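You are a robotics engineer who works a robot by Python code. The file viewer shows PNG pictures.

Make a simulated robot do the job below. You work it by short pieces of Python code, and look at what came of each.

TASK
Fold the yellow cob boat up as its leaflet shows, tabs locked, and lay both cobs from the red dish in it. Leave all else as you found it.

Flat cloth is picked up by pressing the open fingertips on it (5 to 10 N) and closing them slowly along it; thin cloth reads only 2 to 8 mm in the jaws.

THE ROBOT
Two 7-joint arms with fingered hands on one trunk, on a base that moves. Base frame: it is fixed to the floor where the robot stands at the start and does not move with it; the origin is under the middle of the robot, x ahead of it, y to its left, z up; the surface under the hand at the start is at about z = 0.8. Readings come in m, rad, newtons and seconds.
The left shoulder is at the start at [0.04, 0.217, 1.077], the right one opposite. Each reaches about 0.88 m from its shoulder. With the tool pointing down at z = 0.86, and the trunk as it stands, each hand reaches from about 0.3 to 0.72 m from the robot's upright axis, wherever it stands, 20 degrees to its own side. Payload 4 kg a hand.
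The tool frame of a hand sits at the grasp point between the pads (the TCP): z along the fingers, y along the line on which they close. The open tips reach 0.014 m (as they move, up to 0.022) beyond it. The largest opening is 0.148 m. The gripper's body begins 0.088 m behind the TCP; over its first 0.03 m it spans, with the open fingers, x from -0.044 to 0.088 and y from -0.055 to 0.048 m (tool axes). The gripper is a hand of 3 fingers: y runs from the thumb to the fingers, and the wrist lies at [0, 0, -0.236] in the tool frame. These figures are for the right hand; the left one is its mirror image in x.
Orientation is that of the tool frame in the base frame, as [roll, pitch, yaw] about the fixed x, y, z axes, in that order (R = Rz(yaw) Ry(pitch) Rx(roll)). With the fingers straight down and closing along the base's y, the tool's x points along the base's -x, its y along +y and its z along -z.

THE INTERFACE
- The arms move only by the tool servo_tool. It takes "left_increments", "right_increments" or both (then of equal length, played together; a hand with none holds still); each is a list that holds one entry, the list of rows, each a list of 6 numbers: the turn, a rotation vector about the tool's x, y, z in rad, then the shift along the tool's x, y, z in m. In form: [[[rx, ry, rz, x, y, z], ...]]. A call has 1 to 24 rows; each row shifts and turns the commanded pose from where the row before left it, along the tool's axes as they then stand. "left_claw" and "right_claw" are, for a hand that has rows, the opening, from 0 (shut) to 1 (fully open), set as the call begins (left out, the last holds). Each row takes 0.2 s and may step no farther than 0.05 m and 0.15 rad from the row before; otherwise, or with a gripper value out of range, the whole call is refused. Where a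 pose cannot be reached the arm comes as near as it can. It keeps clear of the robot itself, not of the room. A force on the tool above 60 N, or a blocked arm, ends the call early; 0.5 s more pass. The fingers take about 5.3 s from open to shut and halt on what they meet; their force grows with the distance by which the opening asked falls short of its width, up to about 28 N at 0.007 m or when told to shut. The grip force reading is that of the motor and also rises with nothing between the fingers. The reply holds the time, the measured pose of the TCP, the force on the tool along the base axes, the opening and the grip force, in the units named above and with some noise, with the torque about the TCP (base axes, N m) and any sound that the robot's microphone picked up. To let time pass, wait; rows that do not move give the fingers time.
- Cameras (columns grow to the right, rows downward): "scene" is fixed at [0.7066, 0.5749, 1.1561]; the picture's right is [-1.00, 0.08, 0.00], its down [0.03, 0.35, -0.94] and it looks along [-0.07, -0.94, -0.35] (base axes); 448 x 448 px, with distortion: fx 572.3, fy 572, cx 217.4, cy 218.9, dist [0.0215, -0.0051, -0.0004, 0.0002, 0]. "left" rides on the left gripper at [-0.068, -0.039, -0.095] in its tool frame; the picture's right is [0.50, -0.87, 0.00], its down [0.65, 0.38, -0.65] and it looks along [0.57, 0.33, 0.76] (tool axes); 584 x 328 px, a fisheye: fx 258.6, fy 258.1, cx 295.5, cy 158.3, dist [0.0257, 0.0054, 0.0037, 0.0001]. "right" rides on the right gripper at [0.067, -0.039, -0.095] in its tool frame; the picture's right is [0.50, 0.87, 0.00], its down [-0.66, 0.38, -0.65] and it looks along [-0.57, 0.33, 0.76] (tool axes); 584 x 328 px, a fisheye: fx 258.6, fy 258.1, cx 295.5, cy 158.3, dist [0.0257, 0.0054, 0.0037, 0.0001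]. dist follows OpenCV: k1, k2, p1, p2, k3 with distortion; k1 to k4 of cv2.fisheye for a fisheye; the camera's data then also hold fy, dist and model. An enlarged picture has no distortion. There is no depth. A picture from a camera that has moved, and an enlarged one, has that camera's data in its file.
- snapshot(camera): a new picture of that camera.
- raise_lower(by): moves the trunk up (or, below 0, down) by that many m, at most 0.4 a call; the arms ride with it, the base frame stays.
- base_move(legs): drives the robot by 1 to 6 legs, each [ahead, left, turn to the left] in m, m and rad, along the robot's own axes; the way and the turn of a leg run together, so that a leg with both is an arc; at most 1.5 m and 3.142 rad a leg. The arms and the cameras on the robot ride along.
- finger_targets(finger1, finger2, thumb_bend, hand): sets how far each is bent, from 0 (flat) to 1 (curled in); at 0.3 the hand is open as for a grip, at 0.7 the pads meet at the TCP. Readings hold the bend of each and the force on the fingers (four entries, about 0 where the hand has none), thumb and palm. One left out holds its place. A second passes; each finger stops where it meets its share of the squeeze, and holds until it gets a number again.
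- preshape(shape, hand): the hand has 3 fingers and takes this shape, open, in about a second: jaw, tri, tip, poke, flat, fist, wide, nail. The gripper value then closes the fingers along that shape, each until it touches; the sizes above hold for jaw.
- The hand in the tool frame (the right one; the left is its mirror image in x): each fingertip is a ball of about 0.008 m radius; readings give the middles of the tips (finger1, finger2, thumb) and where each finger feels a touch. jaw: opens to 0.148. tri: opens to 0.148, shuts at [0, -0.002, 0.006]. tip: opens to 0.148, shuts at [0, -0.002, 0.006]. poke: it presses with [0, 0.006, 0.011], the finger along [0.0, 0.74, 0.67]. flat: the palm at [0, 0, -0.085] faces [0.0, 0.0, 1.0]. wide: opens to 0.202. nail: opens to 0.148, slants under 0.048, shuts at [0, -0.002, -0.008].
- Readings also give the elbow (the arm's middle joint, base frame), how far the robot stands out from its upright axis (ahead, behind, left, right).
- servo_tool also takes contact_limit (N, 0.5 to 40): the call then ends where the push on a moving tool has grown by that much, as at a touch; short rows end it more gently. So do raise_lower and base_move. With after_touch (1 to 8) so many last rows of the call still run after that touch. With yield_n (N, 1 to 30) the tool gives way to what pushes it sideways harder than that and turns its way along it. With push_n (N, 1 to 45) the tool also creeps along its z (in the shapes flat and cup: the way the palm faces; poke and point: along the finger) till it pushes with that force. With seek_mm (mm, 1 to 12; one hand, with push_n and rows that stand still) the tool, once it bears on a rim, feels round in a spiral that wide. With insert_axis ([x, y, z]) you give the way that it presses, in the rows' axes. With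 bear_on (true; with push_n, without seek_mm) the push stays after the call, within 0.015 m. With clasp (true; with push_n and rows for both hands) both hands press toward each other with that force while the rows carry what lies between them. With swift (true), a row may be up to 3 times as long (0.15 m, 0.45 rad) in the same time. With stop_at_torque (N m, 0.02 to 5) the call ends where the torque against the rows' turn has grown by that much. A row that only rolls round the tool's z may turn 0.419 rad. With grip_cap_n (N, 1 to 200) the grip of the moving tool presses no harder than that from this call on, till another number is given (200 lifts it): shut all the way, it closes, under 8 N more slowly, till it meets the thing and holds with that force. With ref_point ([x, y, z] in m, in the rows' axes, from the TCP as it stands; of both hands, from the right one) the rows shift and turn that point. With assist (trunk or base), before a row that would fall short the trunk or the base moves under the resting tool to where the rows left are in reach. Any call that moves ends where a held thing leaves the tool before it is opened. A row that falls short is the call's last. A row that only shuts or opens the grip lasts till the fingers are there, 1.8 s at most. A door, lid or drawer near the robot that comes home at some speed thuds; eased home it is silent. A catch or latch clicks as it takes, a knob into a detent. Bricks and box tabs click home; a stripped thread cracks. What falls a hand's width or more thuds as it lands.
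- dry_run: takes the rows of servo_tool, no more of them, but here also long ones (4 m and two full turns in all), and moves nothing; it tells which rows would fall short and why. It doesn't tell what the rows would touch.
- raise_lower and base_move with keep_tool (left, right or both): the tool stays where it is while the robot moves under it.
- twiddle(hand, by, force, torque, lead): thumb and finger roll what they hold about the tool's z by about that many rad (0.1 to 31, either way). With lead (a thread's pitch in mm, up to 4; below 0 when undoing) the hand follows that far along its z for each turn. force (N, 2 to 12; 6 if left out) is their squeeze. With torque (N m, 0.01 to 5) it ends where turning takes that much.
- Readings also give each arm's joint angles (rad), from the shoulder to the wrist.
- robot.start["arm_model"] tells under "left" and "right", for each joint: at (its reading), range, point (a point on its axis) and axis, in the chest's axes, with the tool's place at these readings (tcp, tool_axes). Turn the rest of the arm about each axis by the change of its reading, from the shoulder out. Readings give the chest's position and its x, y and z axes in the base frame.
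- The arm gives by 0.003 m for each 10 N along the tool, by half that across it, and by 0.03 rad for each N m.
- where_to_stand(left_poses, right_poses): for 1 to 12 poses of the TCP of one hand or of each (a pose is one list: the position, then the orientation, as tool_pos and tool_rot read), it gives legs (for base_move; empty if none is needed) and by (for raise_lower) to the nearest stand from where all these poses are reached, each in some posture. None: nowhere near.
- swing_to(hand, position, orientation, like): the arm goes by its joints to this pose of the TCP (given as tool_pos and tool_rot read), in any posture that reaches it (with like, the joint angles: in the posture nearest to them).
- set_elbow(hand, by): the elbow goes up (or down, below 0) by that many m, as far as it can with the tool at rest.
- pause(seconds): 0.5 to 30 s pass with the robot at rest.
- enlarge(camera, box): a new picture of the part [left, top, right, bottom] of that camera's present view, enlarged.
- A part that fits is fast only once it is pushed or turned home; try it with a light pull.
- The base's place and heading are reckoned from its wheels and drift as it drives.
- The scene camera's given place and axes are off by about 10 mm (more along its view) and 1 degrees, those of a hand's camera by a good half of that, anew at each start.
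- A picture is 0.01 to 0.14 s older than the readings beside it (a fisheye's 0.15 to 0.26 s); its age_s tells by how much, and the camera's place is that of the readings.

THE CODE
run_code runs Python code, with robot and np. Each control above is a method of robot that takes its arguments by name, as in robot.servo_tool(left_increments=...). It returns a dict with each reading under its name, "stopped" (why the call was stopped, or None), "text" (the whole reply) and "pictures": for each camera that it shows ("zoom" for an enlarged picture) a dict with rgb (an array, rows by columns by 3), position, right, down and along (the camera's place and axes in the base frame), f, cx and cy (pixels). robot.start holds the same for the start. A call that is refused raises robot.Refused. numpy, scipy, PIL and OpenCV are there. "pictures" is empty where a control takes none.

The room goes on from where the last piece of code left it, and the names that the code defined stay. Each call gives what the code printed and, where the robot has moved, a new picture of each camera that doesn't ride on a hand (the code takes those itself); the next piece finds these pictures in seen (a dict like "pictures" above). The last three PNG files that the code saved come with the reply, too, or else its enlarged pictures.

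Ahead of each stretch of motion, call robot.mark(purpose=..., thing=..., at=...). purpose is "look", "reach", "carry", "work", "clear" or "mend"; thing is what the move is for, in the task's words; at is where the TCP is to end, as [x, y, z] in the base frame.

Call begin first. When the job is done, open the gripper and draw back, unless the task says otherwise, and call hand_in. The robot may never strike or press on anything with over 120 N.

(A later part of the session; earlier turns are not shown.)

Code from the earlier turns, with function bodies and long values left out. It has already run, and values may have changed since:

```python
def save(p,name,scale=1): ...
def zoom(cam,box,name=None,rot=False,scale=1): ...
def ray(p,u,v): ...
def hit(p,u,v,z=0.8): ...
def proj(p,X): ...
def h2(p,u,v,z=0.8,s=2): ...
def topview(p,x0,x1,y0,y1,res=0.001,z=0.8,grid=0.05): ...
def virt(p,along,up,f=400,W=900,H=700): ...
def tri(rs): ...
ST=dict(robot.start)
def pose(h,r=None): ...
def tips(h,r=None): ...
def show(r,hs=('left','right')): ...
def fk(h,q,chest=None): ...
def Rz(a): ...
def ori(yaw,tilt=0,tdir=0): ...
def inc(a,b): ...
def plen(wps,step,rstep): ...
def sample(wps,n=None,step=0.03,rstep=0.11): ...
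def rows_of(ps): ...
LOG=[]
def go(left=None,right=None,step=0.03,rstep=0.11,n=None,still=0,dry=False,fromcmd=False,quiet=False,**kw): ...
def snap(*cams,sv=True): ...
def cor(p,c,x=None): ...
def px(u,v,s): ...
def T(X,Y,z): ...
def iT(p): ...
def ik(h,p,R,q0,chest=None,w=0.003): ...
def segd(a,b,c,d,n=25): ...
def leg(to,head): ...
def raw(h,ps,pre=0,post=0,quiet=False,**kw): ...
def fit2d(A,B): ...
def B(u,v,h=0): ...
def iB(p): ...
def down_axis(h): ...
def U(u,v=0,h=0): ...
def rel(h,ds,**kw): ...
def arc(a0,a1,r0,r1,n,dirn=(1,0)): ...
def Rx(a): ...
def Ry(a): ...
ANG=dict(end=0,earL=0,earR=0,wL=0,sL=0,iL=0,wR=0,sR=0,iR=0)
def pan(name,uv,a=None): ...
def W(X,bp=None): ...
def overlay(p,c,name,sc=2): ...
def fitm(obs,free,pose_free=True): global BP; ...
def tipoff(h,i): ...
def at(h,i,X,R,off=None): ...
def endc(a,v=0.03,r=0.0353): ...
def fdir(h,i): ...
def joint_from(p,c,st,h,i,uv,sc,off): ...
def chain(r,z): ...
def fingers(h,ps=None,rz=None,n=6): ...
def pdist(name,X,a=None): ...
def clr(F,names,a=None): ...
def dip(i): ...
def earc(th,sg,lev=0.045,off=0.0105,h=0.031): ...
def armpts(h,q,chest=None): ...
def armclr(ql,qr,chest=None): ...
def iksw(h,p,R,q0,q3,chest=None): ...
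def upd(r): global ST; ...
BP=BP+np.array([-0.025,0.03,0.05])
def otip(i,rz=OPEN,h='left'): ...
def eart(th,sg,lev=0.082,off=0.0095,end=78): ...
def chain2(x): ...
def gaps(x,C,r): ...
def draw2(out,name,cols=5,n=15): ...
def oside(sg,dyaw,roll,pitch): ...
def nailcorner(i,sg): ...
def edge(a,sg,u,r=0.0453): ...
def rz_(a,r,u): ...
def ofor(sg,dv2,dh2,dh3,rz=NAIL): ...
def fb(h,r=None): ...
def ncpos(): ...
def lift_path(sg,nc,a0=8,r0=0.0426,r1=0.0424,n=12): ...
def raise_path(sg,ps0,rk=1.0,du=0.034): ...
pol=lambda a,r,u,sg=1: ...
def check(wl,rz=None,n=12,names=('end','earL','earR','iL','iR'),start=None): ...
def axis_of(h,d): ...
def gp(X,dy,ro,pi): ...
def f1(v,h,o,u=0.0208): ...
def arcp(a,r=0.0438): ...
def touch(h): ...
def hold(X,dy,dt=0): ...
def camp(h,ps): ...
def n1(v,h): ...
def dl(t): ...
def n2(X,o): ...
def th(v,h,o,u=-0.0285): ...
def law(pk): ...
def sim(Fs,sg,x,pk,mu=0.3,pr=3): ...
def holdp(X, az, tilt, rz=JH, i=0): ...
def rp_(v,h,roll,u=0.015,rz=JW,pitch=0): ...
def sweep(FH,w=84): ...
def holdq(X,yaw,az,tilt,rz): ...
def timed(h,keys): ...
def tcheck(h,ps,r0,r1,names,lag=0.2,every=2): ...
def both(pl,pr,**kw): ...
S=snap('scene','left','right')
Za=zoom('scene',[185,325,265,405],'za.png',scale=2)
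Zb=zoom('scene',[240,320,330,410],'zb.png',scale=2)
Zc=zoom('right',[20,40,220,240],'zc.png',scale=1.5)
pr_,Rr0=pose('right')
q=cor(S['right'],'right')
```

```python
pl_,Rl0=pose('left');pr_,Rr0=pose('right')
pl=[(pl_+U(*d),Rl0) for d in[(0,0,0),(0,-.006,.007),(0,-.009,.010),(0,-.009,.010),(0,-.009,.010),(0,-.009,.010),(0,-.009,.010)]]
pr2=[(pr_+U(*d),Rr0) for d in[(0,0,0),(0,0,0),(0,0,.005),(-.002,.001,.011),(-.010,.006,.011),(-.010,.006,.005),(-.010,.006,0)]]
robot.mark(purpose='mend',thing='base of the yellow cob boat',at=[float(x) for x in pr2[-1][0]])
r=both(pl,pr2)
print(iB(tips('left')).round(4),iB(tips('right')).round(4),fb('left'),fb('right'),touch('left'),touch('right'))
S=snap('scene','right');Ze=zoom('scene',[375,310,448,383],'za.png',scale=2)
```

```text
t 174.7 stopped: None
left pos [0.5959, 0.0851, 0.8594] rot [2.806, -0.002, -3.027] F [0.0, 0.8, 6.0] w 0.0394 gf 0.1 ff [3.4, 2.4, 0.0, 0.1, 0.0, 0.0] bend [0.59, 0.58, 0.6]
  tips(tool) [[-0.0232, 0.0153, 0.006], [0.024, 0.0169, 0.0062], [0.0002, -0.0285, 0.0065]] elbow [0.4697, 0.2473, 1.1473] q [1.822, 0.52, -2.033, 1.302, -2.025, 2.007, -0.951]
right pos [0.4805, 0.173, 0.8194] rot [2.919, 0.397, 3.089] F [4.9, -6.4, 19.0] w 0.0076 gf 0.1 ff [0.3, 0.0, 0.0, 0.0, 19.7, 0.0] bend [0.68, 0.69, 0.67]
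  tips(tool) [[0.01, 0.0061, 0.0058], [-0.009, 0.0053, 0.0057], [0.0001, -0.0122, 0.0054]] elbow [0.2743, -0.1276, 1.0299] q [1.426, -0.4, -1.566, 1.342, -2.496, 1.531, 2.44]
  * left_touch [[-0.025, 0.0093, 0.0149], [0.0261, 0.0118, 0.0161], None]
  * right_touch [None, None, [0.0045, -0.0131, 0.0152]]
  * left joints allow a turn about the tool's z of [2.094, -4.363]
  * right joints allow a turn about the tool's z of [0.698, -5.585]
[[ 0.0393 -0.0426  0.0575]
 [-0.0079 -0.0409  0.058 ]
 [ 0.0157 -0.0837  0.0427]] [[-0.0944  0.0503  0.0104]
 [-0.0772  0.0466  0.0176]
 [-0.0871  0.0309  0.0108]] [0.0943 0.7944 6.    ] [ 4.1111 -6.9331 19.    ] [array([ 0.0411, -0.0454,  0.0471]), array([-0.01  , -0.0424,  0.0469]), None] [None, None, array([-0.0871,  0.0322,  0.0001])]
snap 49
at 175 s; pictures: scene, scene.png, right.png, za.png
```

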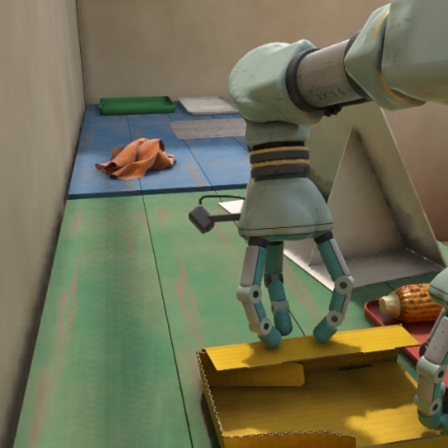

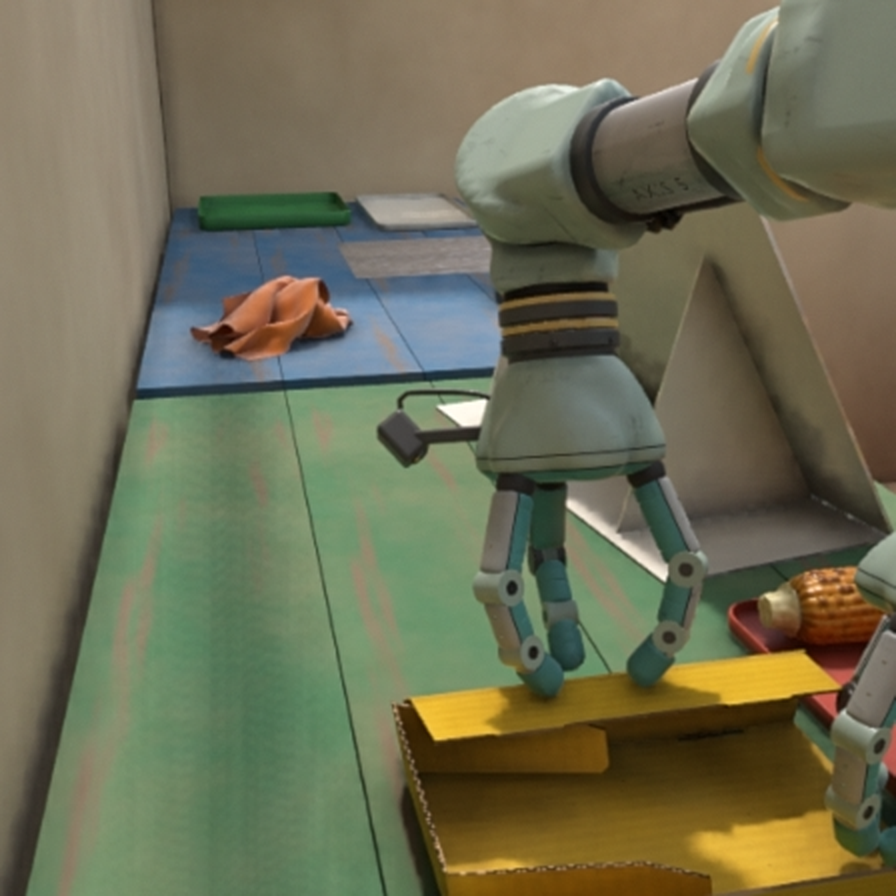

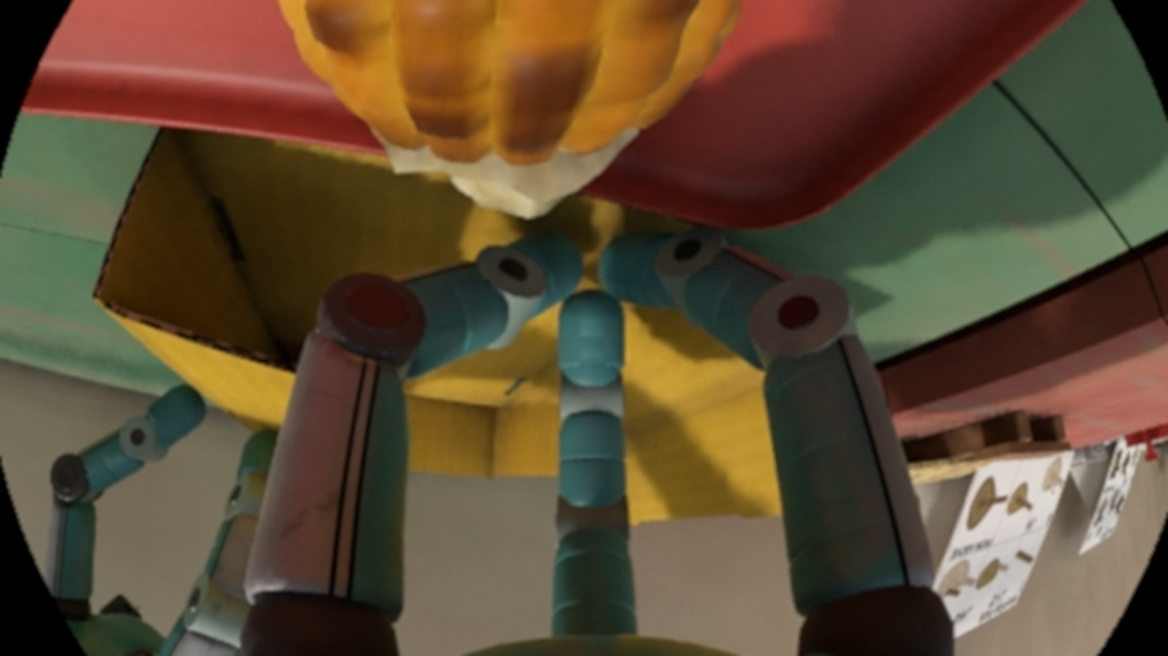

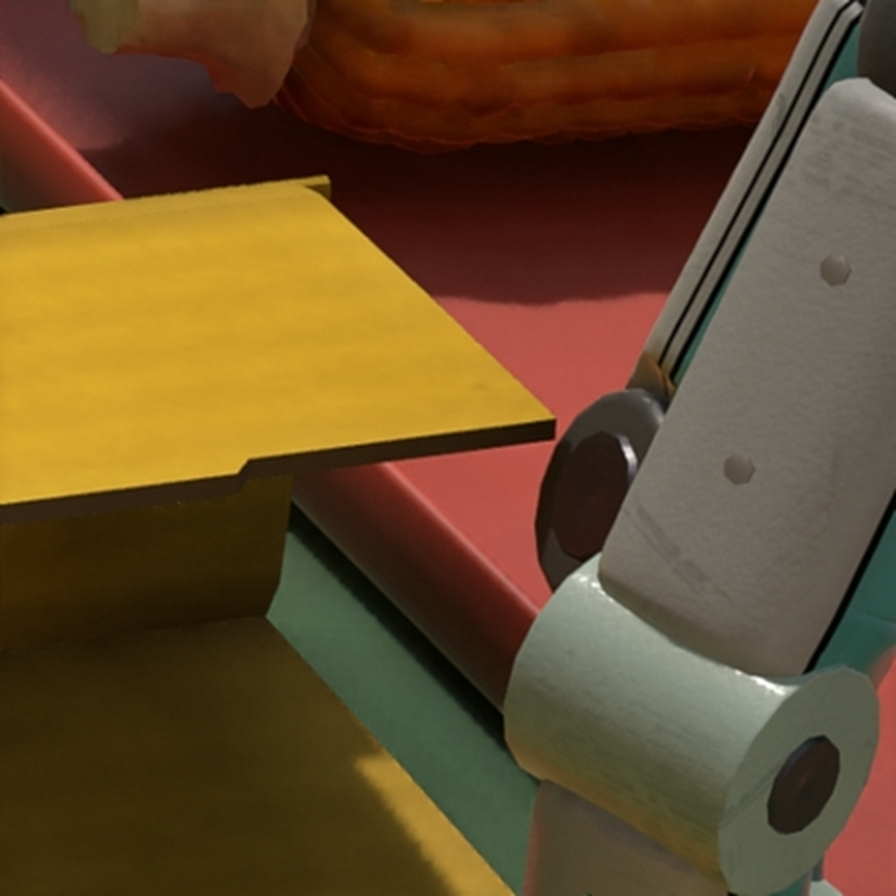

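```python
Za=zoom('scene',[185,325,265,405],'za.png',scale=2);Zb=zoom('scene',[240,320,330,410],'zb.png',scale=2);S=snap('left')|S
```

```text
snap 50
at 175 s; pictures: za.png, zb.png, left.png
```

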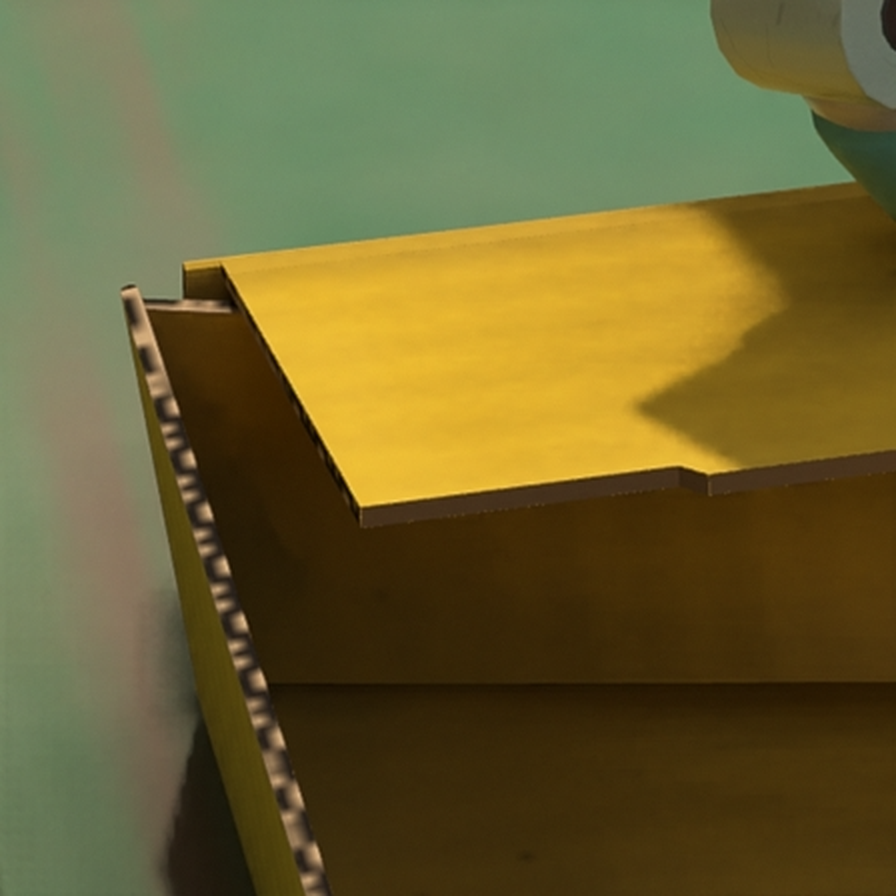

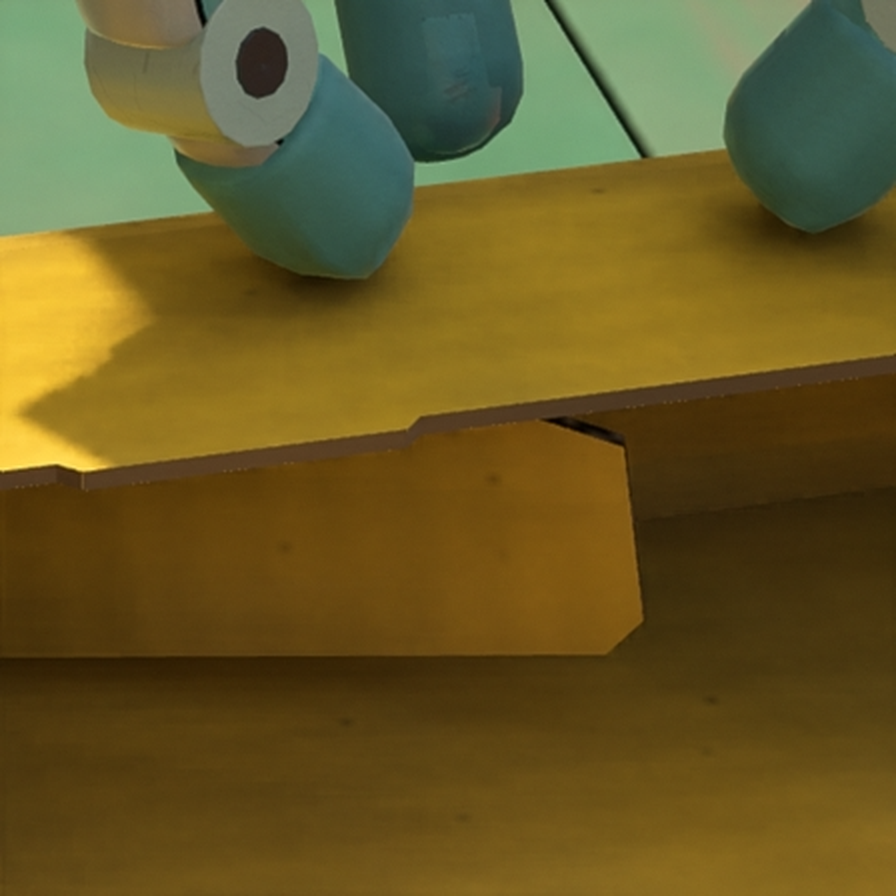

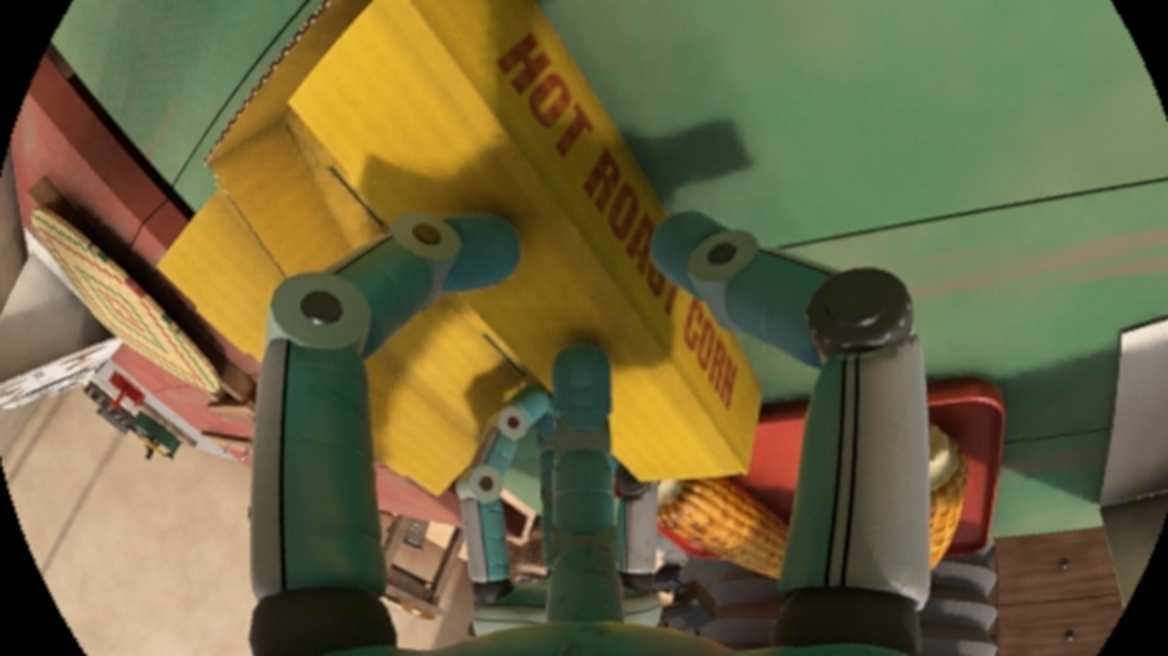

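```python
ANG.update(sR=70,iR=15)
fitm([('right',S['right'],2,(101,299),'wR',[(-.1065,-.1075)]),('right',S['right'],2,(217,200),'base',[(-.075,-.0593)]),('right',S['right'],2,(240,261),'base',[(-.0383,-.0593)]),('scene',Za,2,(362,526),'iR',[(.1005,-.1555)]),('scene',Ze,2,(555,439),'iR',[(-.1005,-.1555)]),('scene',Za,2,(184,272),'wR',[(.1065,-.1075)]),('scene',Za,2,(135,287),'end',[(.1495,-.0618)]),('scene',Zb,2,(625,446),'earR',[(.1322,-.1635)]),('scene',Zb,2,(643,622),'earR',[(.112,-.1635)]),('scene',Zb,2,(608,654),'earR',[(.1083,-.1596)]),('scene',Za,2,(400,683),'earR',[(.1083,-.07),(.1083,-.15)]),('left',S['left'],2,(290,102),'iR',[(.1005,-.1555)]),('left',S['left'],2,(331,167),'base',[(.075,.0593)]),('left',S['left'],2,(207,163),'end',[(.1495,.0618)]),('scene',S['scene'],2,(743,731),'base',[(-.075,-.0593)])],['wR','iR','end','earR'])
for fl in [(.148,-.0618),(.1475,-.072),(.143,-.1387),(.1322,-.1635),(.1083,-.1596)]:
    X=pan('earR',[fl]);print(fl,X.round(4),pdist('iR',X).round(4))
print(pan('iR',[(0,-.113),(0,-.1555)]),clr(fingers('right'),['iR']))
```

```text
BP [0.5834 0.0862 0.8012] 7.32 {'end': 83.8, 'earL': 68.1, 'earR': 111.6, 'wL': 42.3, 'sL': 13, 'iL': 14, 'wR': 94.3, 'sR': 70, 'iR': 11.1} res mm [1.1 0.8 0.7 1.3 1.  1.  0.6 0.7 0.2 0.1 0.9 1.8 1.7 2.3 0.8]
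(0.148, -0.0618) [[ 0.111  -0.0618  0.0413]] [0.0093]
(0.1475, -0.072) [[ 0.1015 -0.058   0.0418]] [0.0031]
(0.143, -0.1387) [[ 0.0394 -0.0335  0.044 ]] [0.0022]
(0.1322, -0.1635) [[ 0.0153 -0.0243  0.0358]] [0.0111]
(0.1083, -0.1596) [[ 0.0163 -0.0257  0.0116]] [0.0351]
[[ 0.     -0.056   0.0444]
 [ 0.     -0.0136  0.0478]] {'iR': [66.3, 51.5, 0.2]}
at 175 s; pictures: none, as the robot has not moved
```

```python
JW=(0.025,0.006)
pl_,Rl0=pose('left');c0=iB(pl_+Rl0@((otip(0,JW)+otip(1,JW))/2));print(c0)
def rpath(K,rz,off=(0,0,0)):
    p,R=pose('left');u=iB(p)[0]
    return [(p+U(*off),R)]+[rp_(*k,u=u,rz=rz) for k in K]
ps=rpath([(.0495,.0555,20),(.050,.052,20),(.047,.048,20),(.0425,.0455,20)],JW,(0,0,-.0018))
robot.mark(purpose='work',thing='right inner flap of the yellow cob boat',at=[float(x) for x in ps[-1][0]])
r=raw('left',ps,left_claw=0.235,contact_limit=7)
print(iB(tips('left')).round(4),fb('left'),fb('right'),touch('left'),ST['right_finger forces'])
S=snap('scene','right');Zb=zoom('scene',[240,320,330,410],'zb.png',scale=2)
```

```text
[ 0.0162 -0.0454  0.0567]
t 176.4 stopped: stopped in row 4 (left hand): the force on the tool changed by as much as was asked; the commanded pose now lies on the row's line, as far along as the tool got
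left pos [0.5967, 0.079, 0.8555] rot [2.796, -0.001, -3.01] F [0.3, -2.0, 2.3] w 0.036 gf 0.0 ff [0.0, 2.0, 0.0, 0.0, 0.0, 0.0] bend [0.59, 0.56, 0.61]
  tips(tool) [[-0.0245, 0.014, 0.006], [0.0283, 0.016, 0.0083], [-0.0003, -0.0256, 0.0054]] elbow [0.4687, 0.2405, 1.1418] q [1.813, 0.494, -2.037, 1.271, -2.021, 2.014, -0.944]
  * left_touch [None, [0.0268, 0.02, 0.0167], None]
  * right_touch [[0.012, 0.0005, 0.0155], None, [0.0045, -0.0116, 0.0159]]
  * left joints allow a turn about the tool's z of [2.094, -4.363]
  * stopped in row 4 (left hand) the force on the tool changed by as much as was asked; the commanded pose now lies on the row's line, as far along as the tool got
[[ 0.0404 -0.05    0.0534]
 [-0.0124 -0.0476  0.0519]
 [ 0.0164 -0.0876  0.0405]] [ 0.0426 -2.0219  2.3   ] [-0.5768  1.7881  5.1   ] [None, array([-0.0109, -0.0409,  0.0454]), None] [0.5, 0.0, 0.0, 0.0, 4.4, 0.0]
snap 51
at 177 s; pictures: scene, scene.png, right.png, zb.png
```

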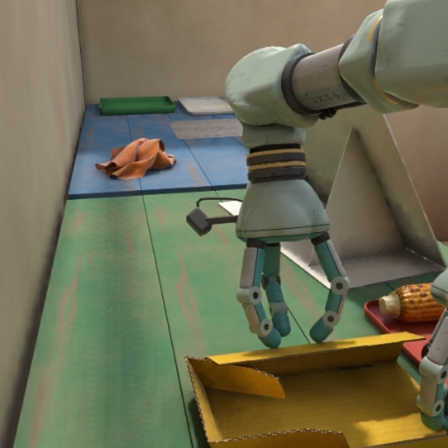

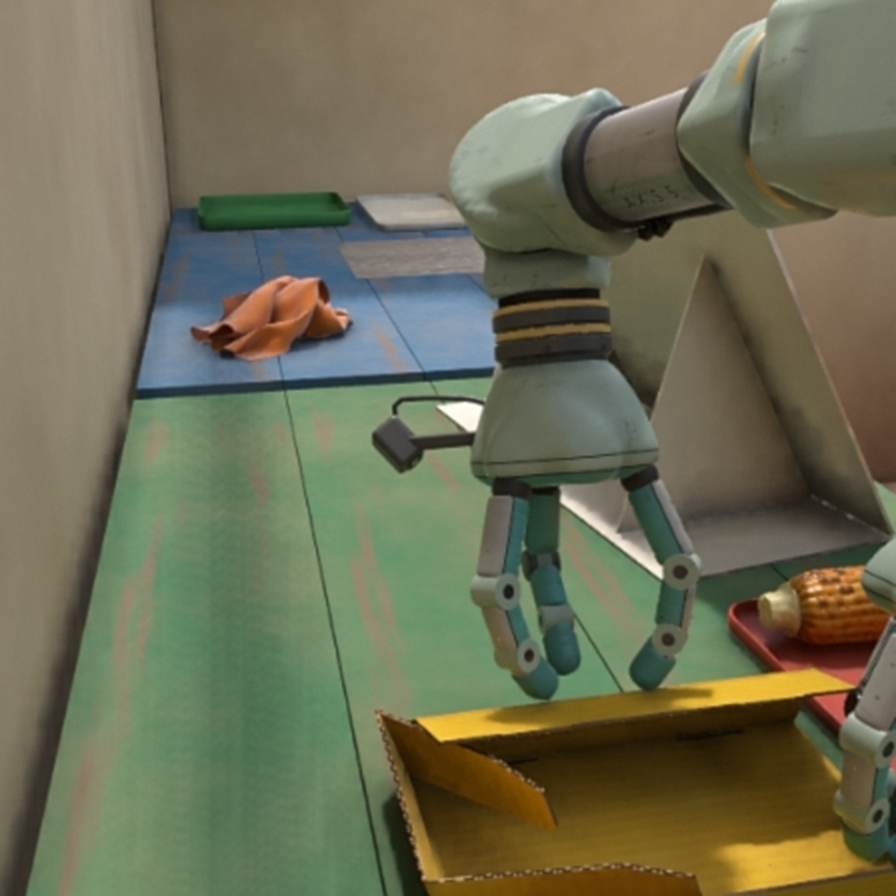

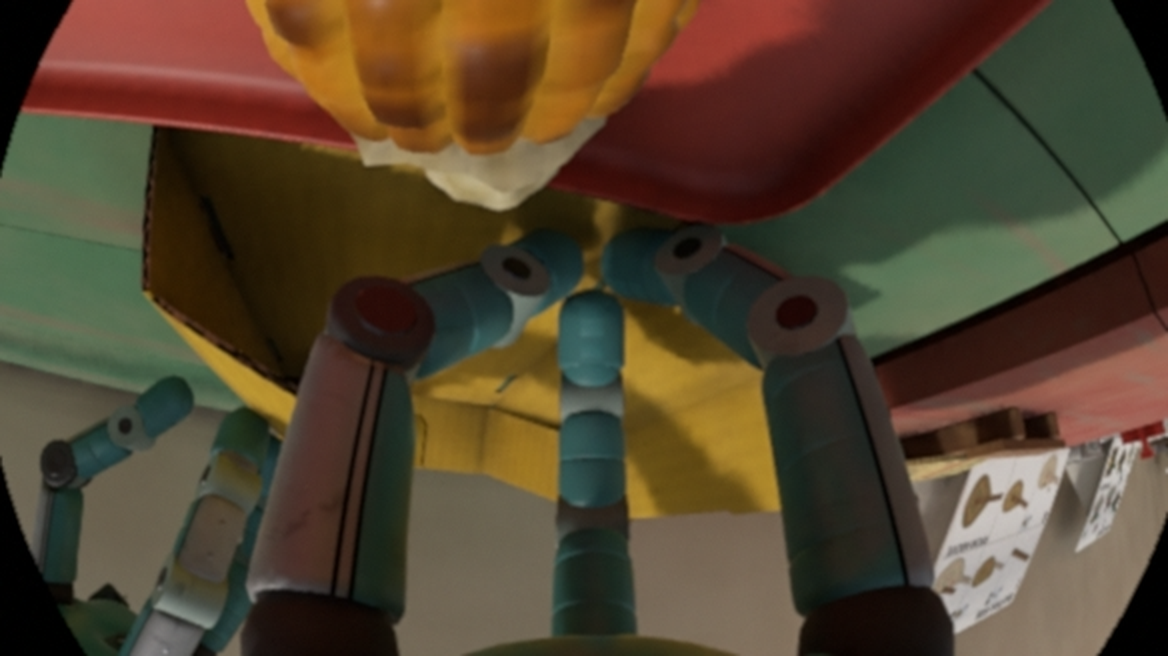

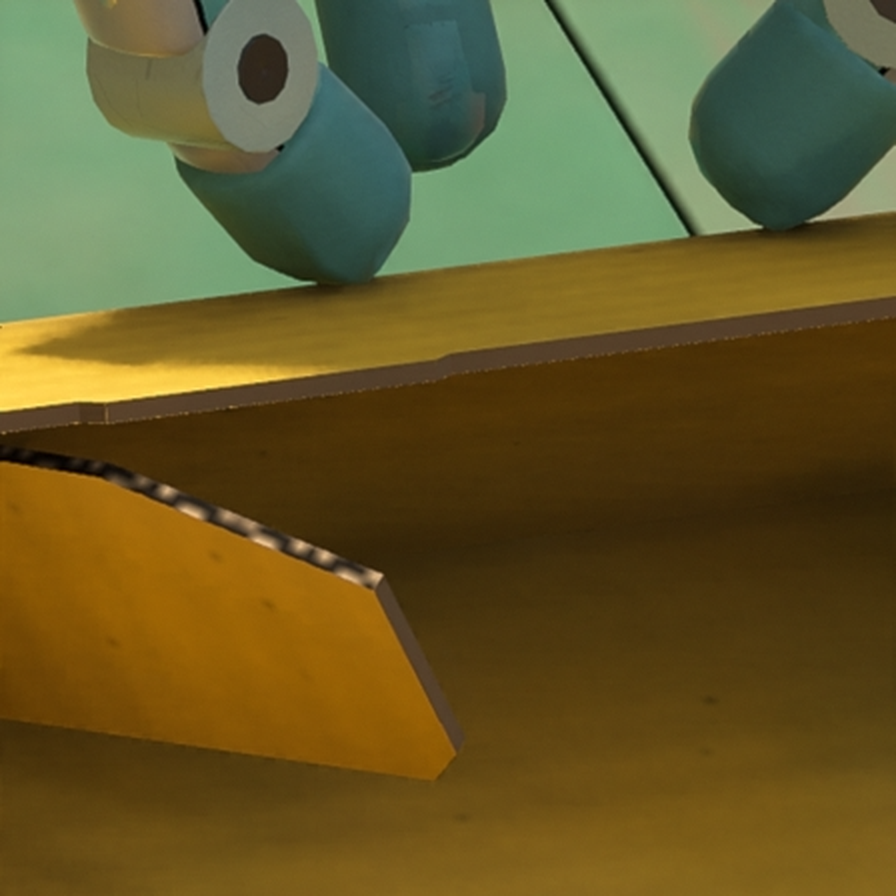

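```python
JW=(0.034,0.006);JH=(0.0105,0.006)
Rh2=Rz(BP[2])@ori(5-30,27,30);H=at('right',2,(-.085,.041,.0135),Rh2,otip(2,JH,'right'))
qr,e=iksw('right',*H,ST['right_joint angles'],ST['right_joint angles'][2]);FH=fingers('right',H,JH);print(FH[:,[6,12,18]].round(3),e,qr.round(2),sweep(FH,95),camp('right',H),clr(FH,['wL']))
pr_,Rr0=pose('right')
pl=timed('left',[(1,rp_(.058,.058,19,rz=JW)),(2,rp_(.075,.062,17,rz=JW)),(4,rp_(.106,.066,12,rz=JW)),(9,rp_(.107,.074,9,rz=JW))])
pr2=[(pr_,Rr0)]*3+timed('right',[(1,(pr_+[0,0,.008],Rr0)),(5,(H[0]+[0,0,.006],H[1])),(6,H)])
print(len(pl),len(pr2))
print(robot.dry_run(left_increments=[rows_of(pl)],right_increments=[rows_of(pr2)])['text'])
```

```text
[[[-0.122  0.074  0.056]
  [-0.102  0.067  0.031]
  [-0.087  0.059  0.017]]

 [[-0.062  0.041  0.075]
  [-0.065  0.047  0.042]
  [-0.072  0.05   0.022]]

 [[-0.113  0.004  0.042]
  [-0.097  0.025  0.022]
  [-0.085  0.041  0.013]]] 1.4290712400750247e-13 [ 1.44 -0.37 -1.56  1.35 -2.39  1.43  2.76] 0.010743764539270008 [-0.1916  0.0239  0.0754] {'wL': [8.5, 17.5, 19.1]}
10 10
every row is in reach
left fingertips at the last pose, as now bent (base frame): [[0.624, 0.038, 0.874], [0.579, 0.032, 0.874], [0.607, -0.002, 0.868]]
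right fingertips at the last pose, as now bent (base frame): [[0.478, 0.188, 0.815], [0.495, 0.181, 0.819], [0.483, 0.169, 0.811]]
at 177 s; pictures: scene
```

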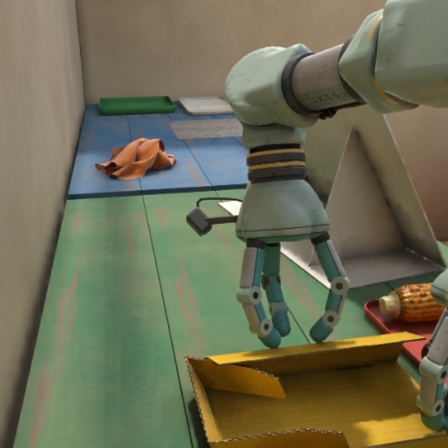

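```python
H=at('right',2,(-.086,.044,.0135),Rh2,otip(2,JH,'right'))
pr2=[(pr_,Rr0)]*3+timed('right',[(1,(pr_+[0,0,.008],Rr0)),(5,(H[0]+[0,0,.006],H[1])),(6,H)])
robot.mark(purpose='mend',thing='right inner flap of the yellow cob boat',at=[float(x) for x in pl[-1][0]])
r=both(pl,pr2,left_claw=0.355)
raw('right',None,pre=4,push_n=16,insert_axis=down_axis('right'),bear_on=True,quiet=True)
print(iB(tips('left')).round(4),iB(tips('right')).round(4),fb('left'),fb('right'),touch('left'),touch('right'),ST['right_finger forces'])
S=snap('scene','left','right')
```

```text
t 179.5 stopped: None
left pos [0.6037, 0.0219, 0.8792] rot [2.985, 0.002, -3.015] F [-1.2, -0.2, 0.6] w 0.0528 gf 0.0 ff [0.0, 0.1, 0.0, 0.1, 0.1, 0.0] bend [0.56, 0.56, 0.56]
  tips(tool) [[-0.0294, 0.0168, 0.0063], [0.03, 0.0167, 0.0069], [-0.001, -0.0334, 0.0058]] elbow [0.4639, 0.2278, 1.1446] q [1.806, 0.473, -1.908, 1.218, -1.967, 1.927, -0.902]
right pos [0.4818, 0.1782, 0.8208] rot [2.746, 0.264, 2.776] F [-0.5, -0.9, 2.5] w 0.0056 gf 0.1 ff [0.1, 0.0, 0.0, 0.0, 1.9, 0.0] bend [0.69, 0.69, 0.69]
  tips(tool) [[0.0084, 0.0063, 0.0059], [-0.009, 0.0053, 0.0057], [-0.0006, -0.0108, 0.0059]] elbow [0.2702, -0.1325, 1.0076] q [1.349, -0.375, -1.475, 1.349, -2.536, 1.552, 2.677]
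  * right_touch [None, None, [0.0049, -0.0114, 0.0155]]
  * left joints allow a turn about the tool's z of [2.094, -4.363]
  * right joints allow a turn about the tool's z of [0.524, -5.934]
[[ 0.0446 -0.1056  0.0747]
 [-0.0148 -0.1056  0.0739]
 [ 0.0161 -0.1553  0.0673]] [[-0.0878  0.0597  0.0107]
 [-0.0735  0.0508  0.0151]
 [-0.0856  0.0446  0.0095]] [ 0.0242  0.1885 -0.07  ] [-0.2491 -2.0953  9.67  ] [] [array([-0.0871,  0.0581,  0.0001]), None, array([-0.0868,  0.0481, -0.0001])] [3.6, 0.1, 0.0, 0.1, 13.8, 0.1]
snap 52
at 181 s; pictures: scene, scene.png, left.png, right.png
```

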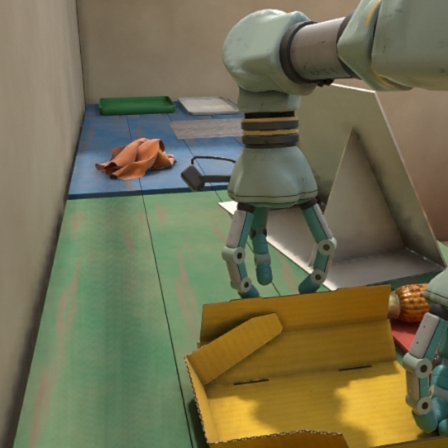

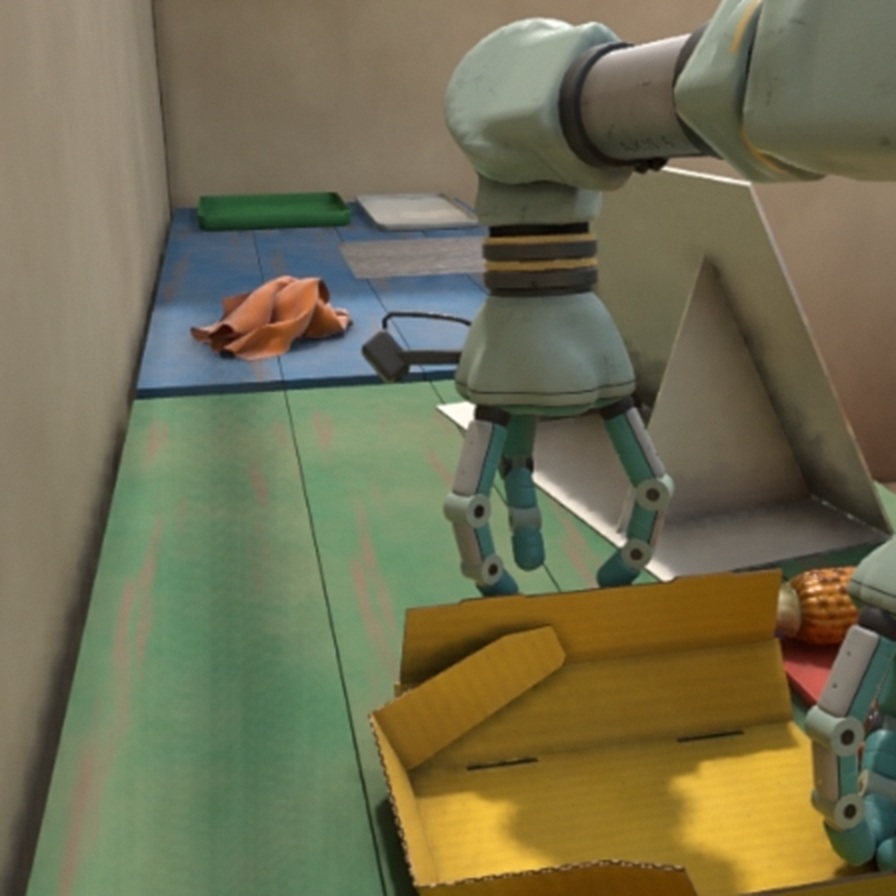

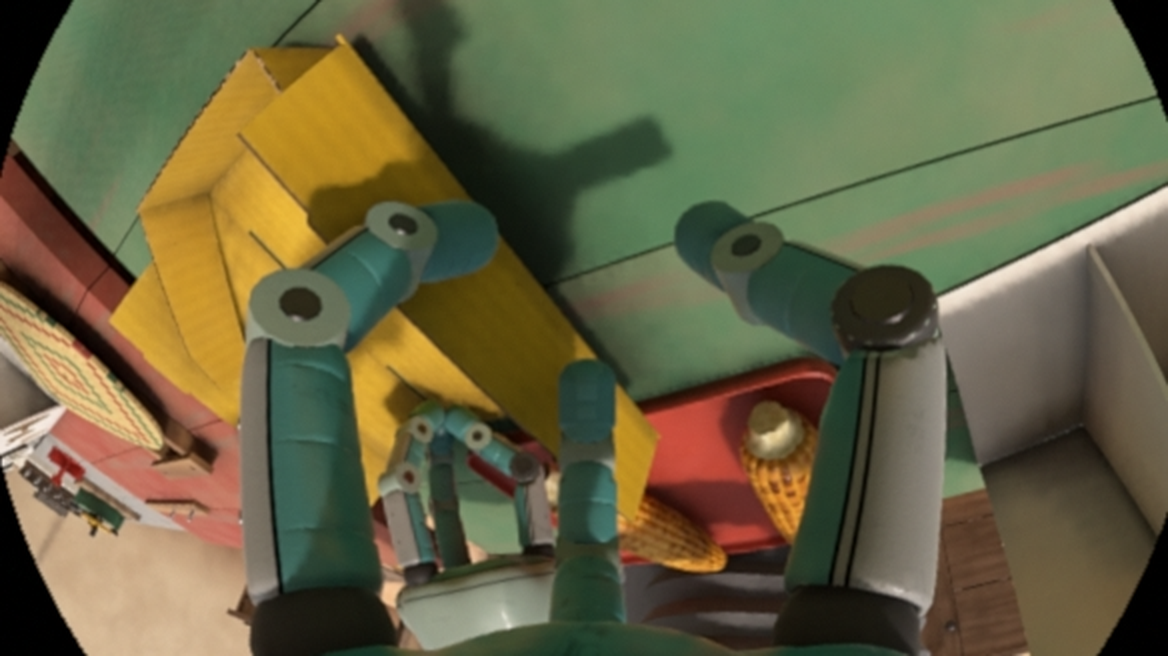

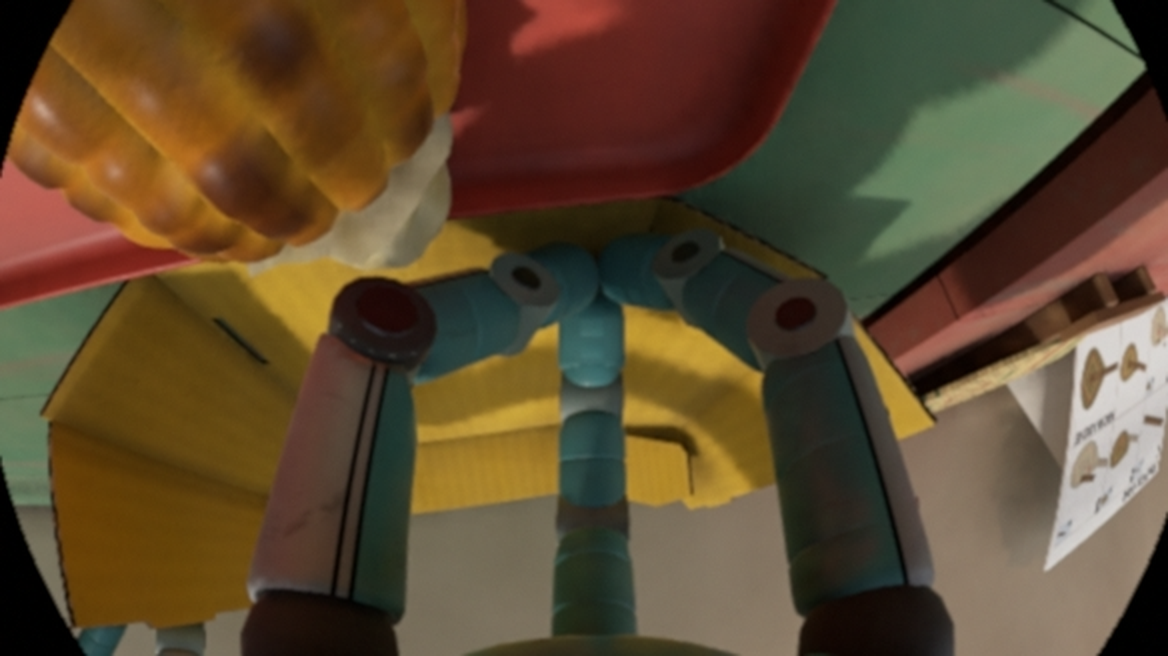

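```python
ANG.update(wR=50,sR=35,iR=20,end=67,earR=75)
fitm([('right',S['right'],2,(43,413),'wR',[(-.1065,-.1075)]),('right',S['right'],2,(74,627),'iR',[(-.1005,-.1555)]),('right',S['right'],2,(218,319),'base',[(-.075,-.0593)]),('right',S['right'],2,(264,362),'base',[(-.0383,-.0593)]),('scene',S['scene'],2,(406,610),'iR',[(.1005,-.1555)]),('scene',S['scene'],2,(782,570),'iR',[(-.1005,-.1555)]),('scene',S['scene'],2,(468,768),'base',[(.075,-.0593)]),('scene',S['scene'],2,(743,733),'base',[(-.075,-.0593)]),('scene',S['scene'],2,(371,715),'end',[(.1495,-.0618)]),('scene',S['scene'],2,(554,628),'earR',[(.1322,-.1635)]),('left',S['left'],2,(239,135),'iR',[(.1005,-.1555)]),('left',S['left'],2,(250,231),'base',[(.075,.0593)]),('left',S['left'],2,(139,212),'end',[(.1495,.0618)]),('left',S['left'],2,(338,37),'wR',[(.1065,-.1075)])],['wR','iR','end','earR'])
print(ST['right_ft_force'])
WS=np.array([1,1,1.])
def law(pk):
    pk=np.maximum(pk,11.);x0=0.5*(pk-11);return x0,WS*(0.072+0.0004*(pk-11))/(pk-x0)
def fingN(h,ps,rz):
    F=fingers(h,ps,rz);F[:,18]+=Rz(-BP[2])@ps[1][:,2]*0.002;return F
K=[(.107,.074,9),(.088,.074,12),(.068,.078,16),(.050,.076,20),(.036,.067,22),(.029,.056,22),(.028,.047,19),(.028,.039,15)]
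roll=[rp_(*k,rz=JW) for k in K]
PS=sample(roll,60,step=0.01,rstep=0.2);Fs=[fingN('left',p,JW) for p in PS]
for ws,mu in((1,.4),(.6,.4),(.6,.15),(1.2,.15)):
    WS[0]=ws;out,pk=sim(Fs,-1,[50,32,22],[112,78,55],mu=mu,pr=6);print()
draw2(out,'d.png',n=10)
```

```text
BP [0.5837 0.0882 0.8012] 7.3 {'end': 67.0, 'earL': 68.1, 'earR': 79.0, 'wL': 42.3, 'sL': 13, 'iL': 14, 'wR': 55.0, 'sR': 35, 'iR': 11.5} res mm [1.2 0.6 1.4 0.7 1.2 0.7 1.1 0.9 1.5 0.  1.4 1.6 2.8 1. ]
[-1.2, -2.9, 17.3]
0 [50. 34. 22.] sum 106 edge [0.081 0.079] []
6 [50. 34. 22.] sum 106 edge [0.081 0.079] []
12 [54. 35. 23.] sum 113 edge [0.074 0.079] [(0, 18, 0.1, 80), (1, 18, 0.1, 80)]
18 [60. 38. 25.] sum 122 edge [0.063 0.078] [(0, 18, 0.1, 81), (1, 18, 0.1, 81)]
24 [64. 40. 27.] sum 131 edge [0.054 0.076] [(0, 18, 0.2, 84), (1, 18, 0.2, 84)]
30 [69. 43. 29.] sum 141 edge [0.045 0.072] [(0, 18, 0.2, 85), (1, 18, 0.2, 85)]
36 [72. 47. 32.] sum 150 edge [0.038 0.066] [(0, 18, 0.3, 87), (1, 18, 0.3, 87)]
42 [76. 51. 34.] sum 161 edge [0.031 0.06 ] [(0, 18, 0.4, 87), (1, 18, 0.4, 87)]
48 [82. 54. 37.] sum 173 edge [0.024 0.051] [(0, 18, 0.6, 85), (1, 18, 0.6, 85), (2, 18, 0.8, 41)]
54 [86. 61. 42.] sum 189 edge [0.021 0.039] [(0, 18, 0.8, 83), (1, 18, 0.8, 83), (2, 18, 0.8, 32)]
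60 [85. 71. 49.] sum 206 edge [0.025 0.026] [(0, 18, 1.0, 84), (1, 18, 1.0, 84)]

0 [50. 34. 22.] sum 106 edge [0.081 0.079] []
6 [50. 34. 22.] sum 106 edge [0.081 0.079] []
12 [55. 35. 23.] sum 112 edge [0.074 0.08 ] []
18 [61. 36. 24.] sum 121 edge [0.063 0.079] [(0, 18, 0.1, 80), (1, 18, 0.1, 80)]
24 [66. 38. 25.] sum 130 edge [0.053 0.077] [(0, 18, 0.1, 82), (1, 18, 0.1, 82)]
30 [72. 40. 27.] sum 139 edge [0.043 0.074] [(0, 18, 0.2, 83), (1, 18, 0.2, 83)]
36 [77. 43. 29.] sum 149 edge [0.035 0.068] [(0, 18, 0.3, 84), (1, 18, 0.3, 84)]
42 [81. 47. 32.] sum 160 edge [0.028 0.061] [(0, 18, 0.4, 84), (1, 18, 0.4, 84)]
48 [84. 53. 36.] sum 173 edge [0.022 0.051] [(0, 18, 0.6, 83), (1, 18, 0.6, 83)]
54 [87. 60. 42.] sum 189 edge [0.021 0.039] [(0, 18, 0.8, 82), (1, 18, 0.8, 82)]
60 [87. 70. 49.] sum 207 edge [0.024 0.026] [(0, 18, 1.1, 82), (1, 18, 1.1, 82)]

0 [50. 34. 22.] sum 106 edge [0.081 0.079] []
6 [50. 34. 22.] sum 106 edge [0.081 0.079] []
12 [55. 35. 23.] sum 112 edge [0.074 0.08 ] []
18 [61. 37. 24.] sum 122 edge [0.063 0.079] [(0, 18, 0.1, 80), (1, 18, 0.1, 80)]
24 [66. 39. 26.] sum 130 edge [0.053 0.077] [(0, 18, 0.1, 82), (1, 18, 0.1, 82)]
30 [72. 40. 27.] sum 139 edge [0.044 0.073] [(0, 18, 0.2, 83), (1, 18, 0.2, 83)]
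36 [76. 44. 29.] sum 149 edge [0.036 0.068] [(0, 18, 0.3, 84), (1, 18, 0.3, 84)]
42 [82. 47. 32.] sum 160 edge [0.027 0.061] [(0, 18, 0.4, 83), (1, 18, 0.4, 83)]
48 [85. 52. 36.] sum 173 edge [0.022 0.051] [(0, 18, 0.6, 82), (1, 18, 0.6, 82)]
54 [89. 59. 41.] sum 189 edge [0.019 0.039] [(0, 18, 1.0, 81), (1, 18, 1.0, 81)]
60 [89. 70. 49.] sum 208 edge [0.023 0.025] [(0, 18, 1.1, 81), (1, 18, 1.1, 81)]

0 [50. 34. 22.] sum 106 edge [0.081 0.079] []
6 [50. 34. 22.] sum 106 edge [0.081 0.079] []
12 [54. 36. 23.] sum 113 edge [0.074 0.079] [(0, 18, 0.1, 80), (1, 18, 0.1, 80)]
18 [59. 39. 26.] sum 123 edge [0.063 0.078] [(0, 18, 0.1, 82), (1, 18, 0.1, 82)]
24 [62. 42. 28.] sum 132 edge [0.055 0.075] [(0, 18, 0.2, 85), (1, 18, 0.2, 85)]
30 [66. 45. 30.] sum 142 edge [0.047 0.071] [(0, 18, 0.3, 87), (1, 18, 0.3, 87)]
36 [69. 49. 33.] sum 151 edge [0.04  0.065] [(0, 18, 0.4, 89), (1, 18, 0.4, 89)]
42 [73. 53. 36.] sum 162 edge [0.034 0.059] [(0, 18, 0.5, 90), (1, 18, 0.5, 90)]
48 [82. 54. 37.] sum 173 edge [0.024 0.051] [(0, 18, 0.6, 85), (1, 18, 0.6, 85), (2, 18, 0.8, 41)]
54 [85. 61. 42.] sum 189 edge [0.021 0.039] [(0, 18, 0.8, 83), (1, 18, 0.8, 83), (2, 18, 1.0, 32)]
60 [82. 72. 50.] sum 204 edge [0.027 0.028] [(0, 18, 1.0, 87), (1, 18, 1.0, 87), (2, 18, 0.7, 26)]
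at 181 s; pictures: d.png
```

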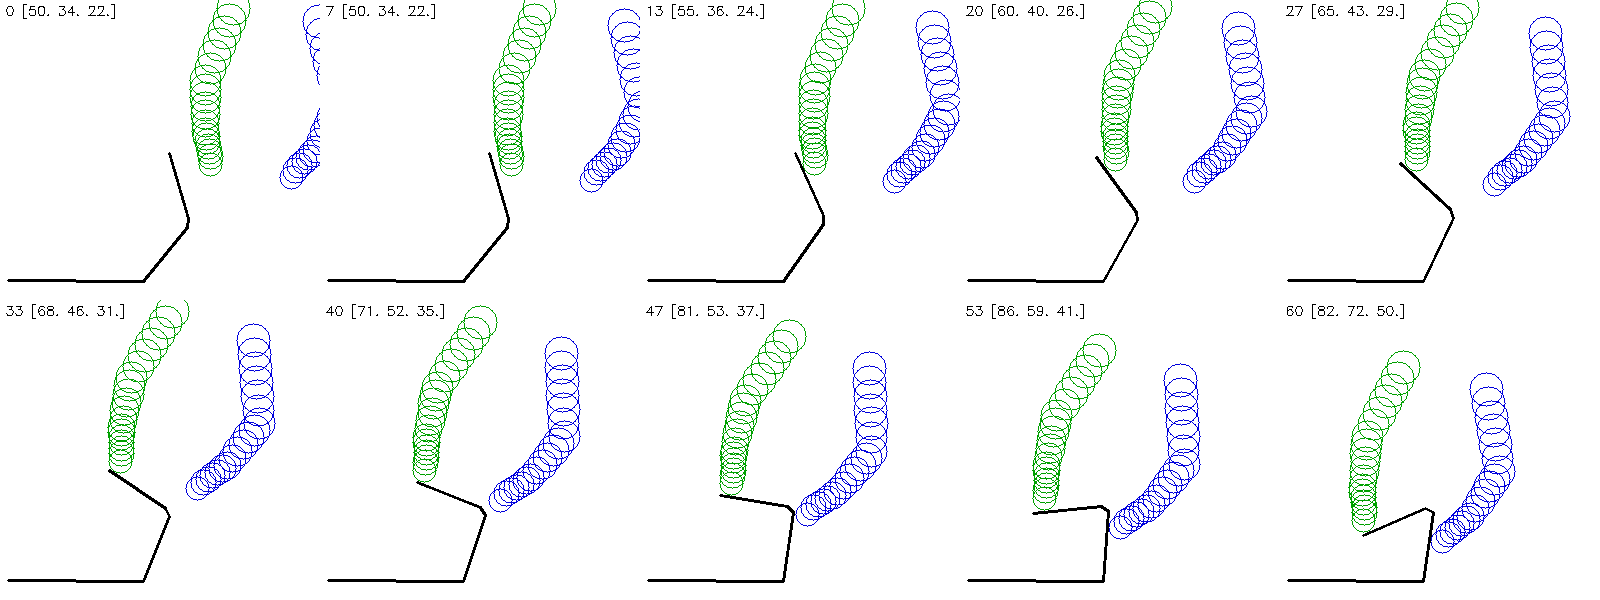

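```python
ps=rpath([(.096,.073,10),(.083,.074,13),(.068,.077,16),(.053,.075,19),(.041,.069,21),(.033,.061,22),(.030,.0545,22),(.0295,.051,21)],JW)
robot.mark(purpose='work',thing='right inner flap of the yellow cob boat',at=[float(x) for x in ps[-1][0]])
r=raw('left',ps)
print(iB(tips('left')).round(4),fb('left'),fb('right'),touch('left'),ST['right_finger forces'])
S=snap('scene','right');Zb=zoom('scene',[190,320,330,410],'zb.png',scale=2)
```

```text
t 183.1 stopped: None
left pos [0.5923, 0.0975, 0.8547] rot [2.771, 0.002, -3.012] F [-0.3, -1.4, 11.4] w 0.0539 gf 0.0 ff [4.4, 6.8, 0.1, 0.1, 0.0, 0.0] bend [0.56, 0.56, 0.56]
  tips(tool) [[-0.0296, 0.0178, 0.0052], [0.0291, 0.0195, 0.0041], [-0.001, -0.0334, 0.0058]] elbow [0.4681, 0.2501, 1.147] q [1.829, 0.524, -2.066, 1.319, -2.025, 2.012, -0.935]
  * left_touch [[-0.0312, 0.0125, 0.0137], [0.0315, 0.0146, 0.015], None]
  * right_still pressing with 16
  * right_touch [None, None, [0.0055, -0.0101, 0.0138]]
  * left joints allow a turn about the tool's z of [2.094, -4.363]
[[ 0.0433 -0.0299  0.0552]
 [-0.0154 -0.0288  0.0567]
 [ 0.0148 -0.0774  0.036 ]] [-0.4754 -1.3506 11.4   ] [ 1.4292  0.926  16.8   ] [array([ 0.0449, -0.0317,  0.0453]), array([-0.0178, -0.0294,  0.0447]), None] [0.1, 0.0, 0.1, 0.1, 16.5, 0.0]
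snap 53
at 183 s; pictures: scene, scene.png, right.png, zb.png
```

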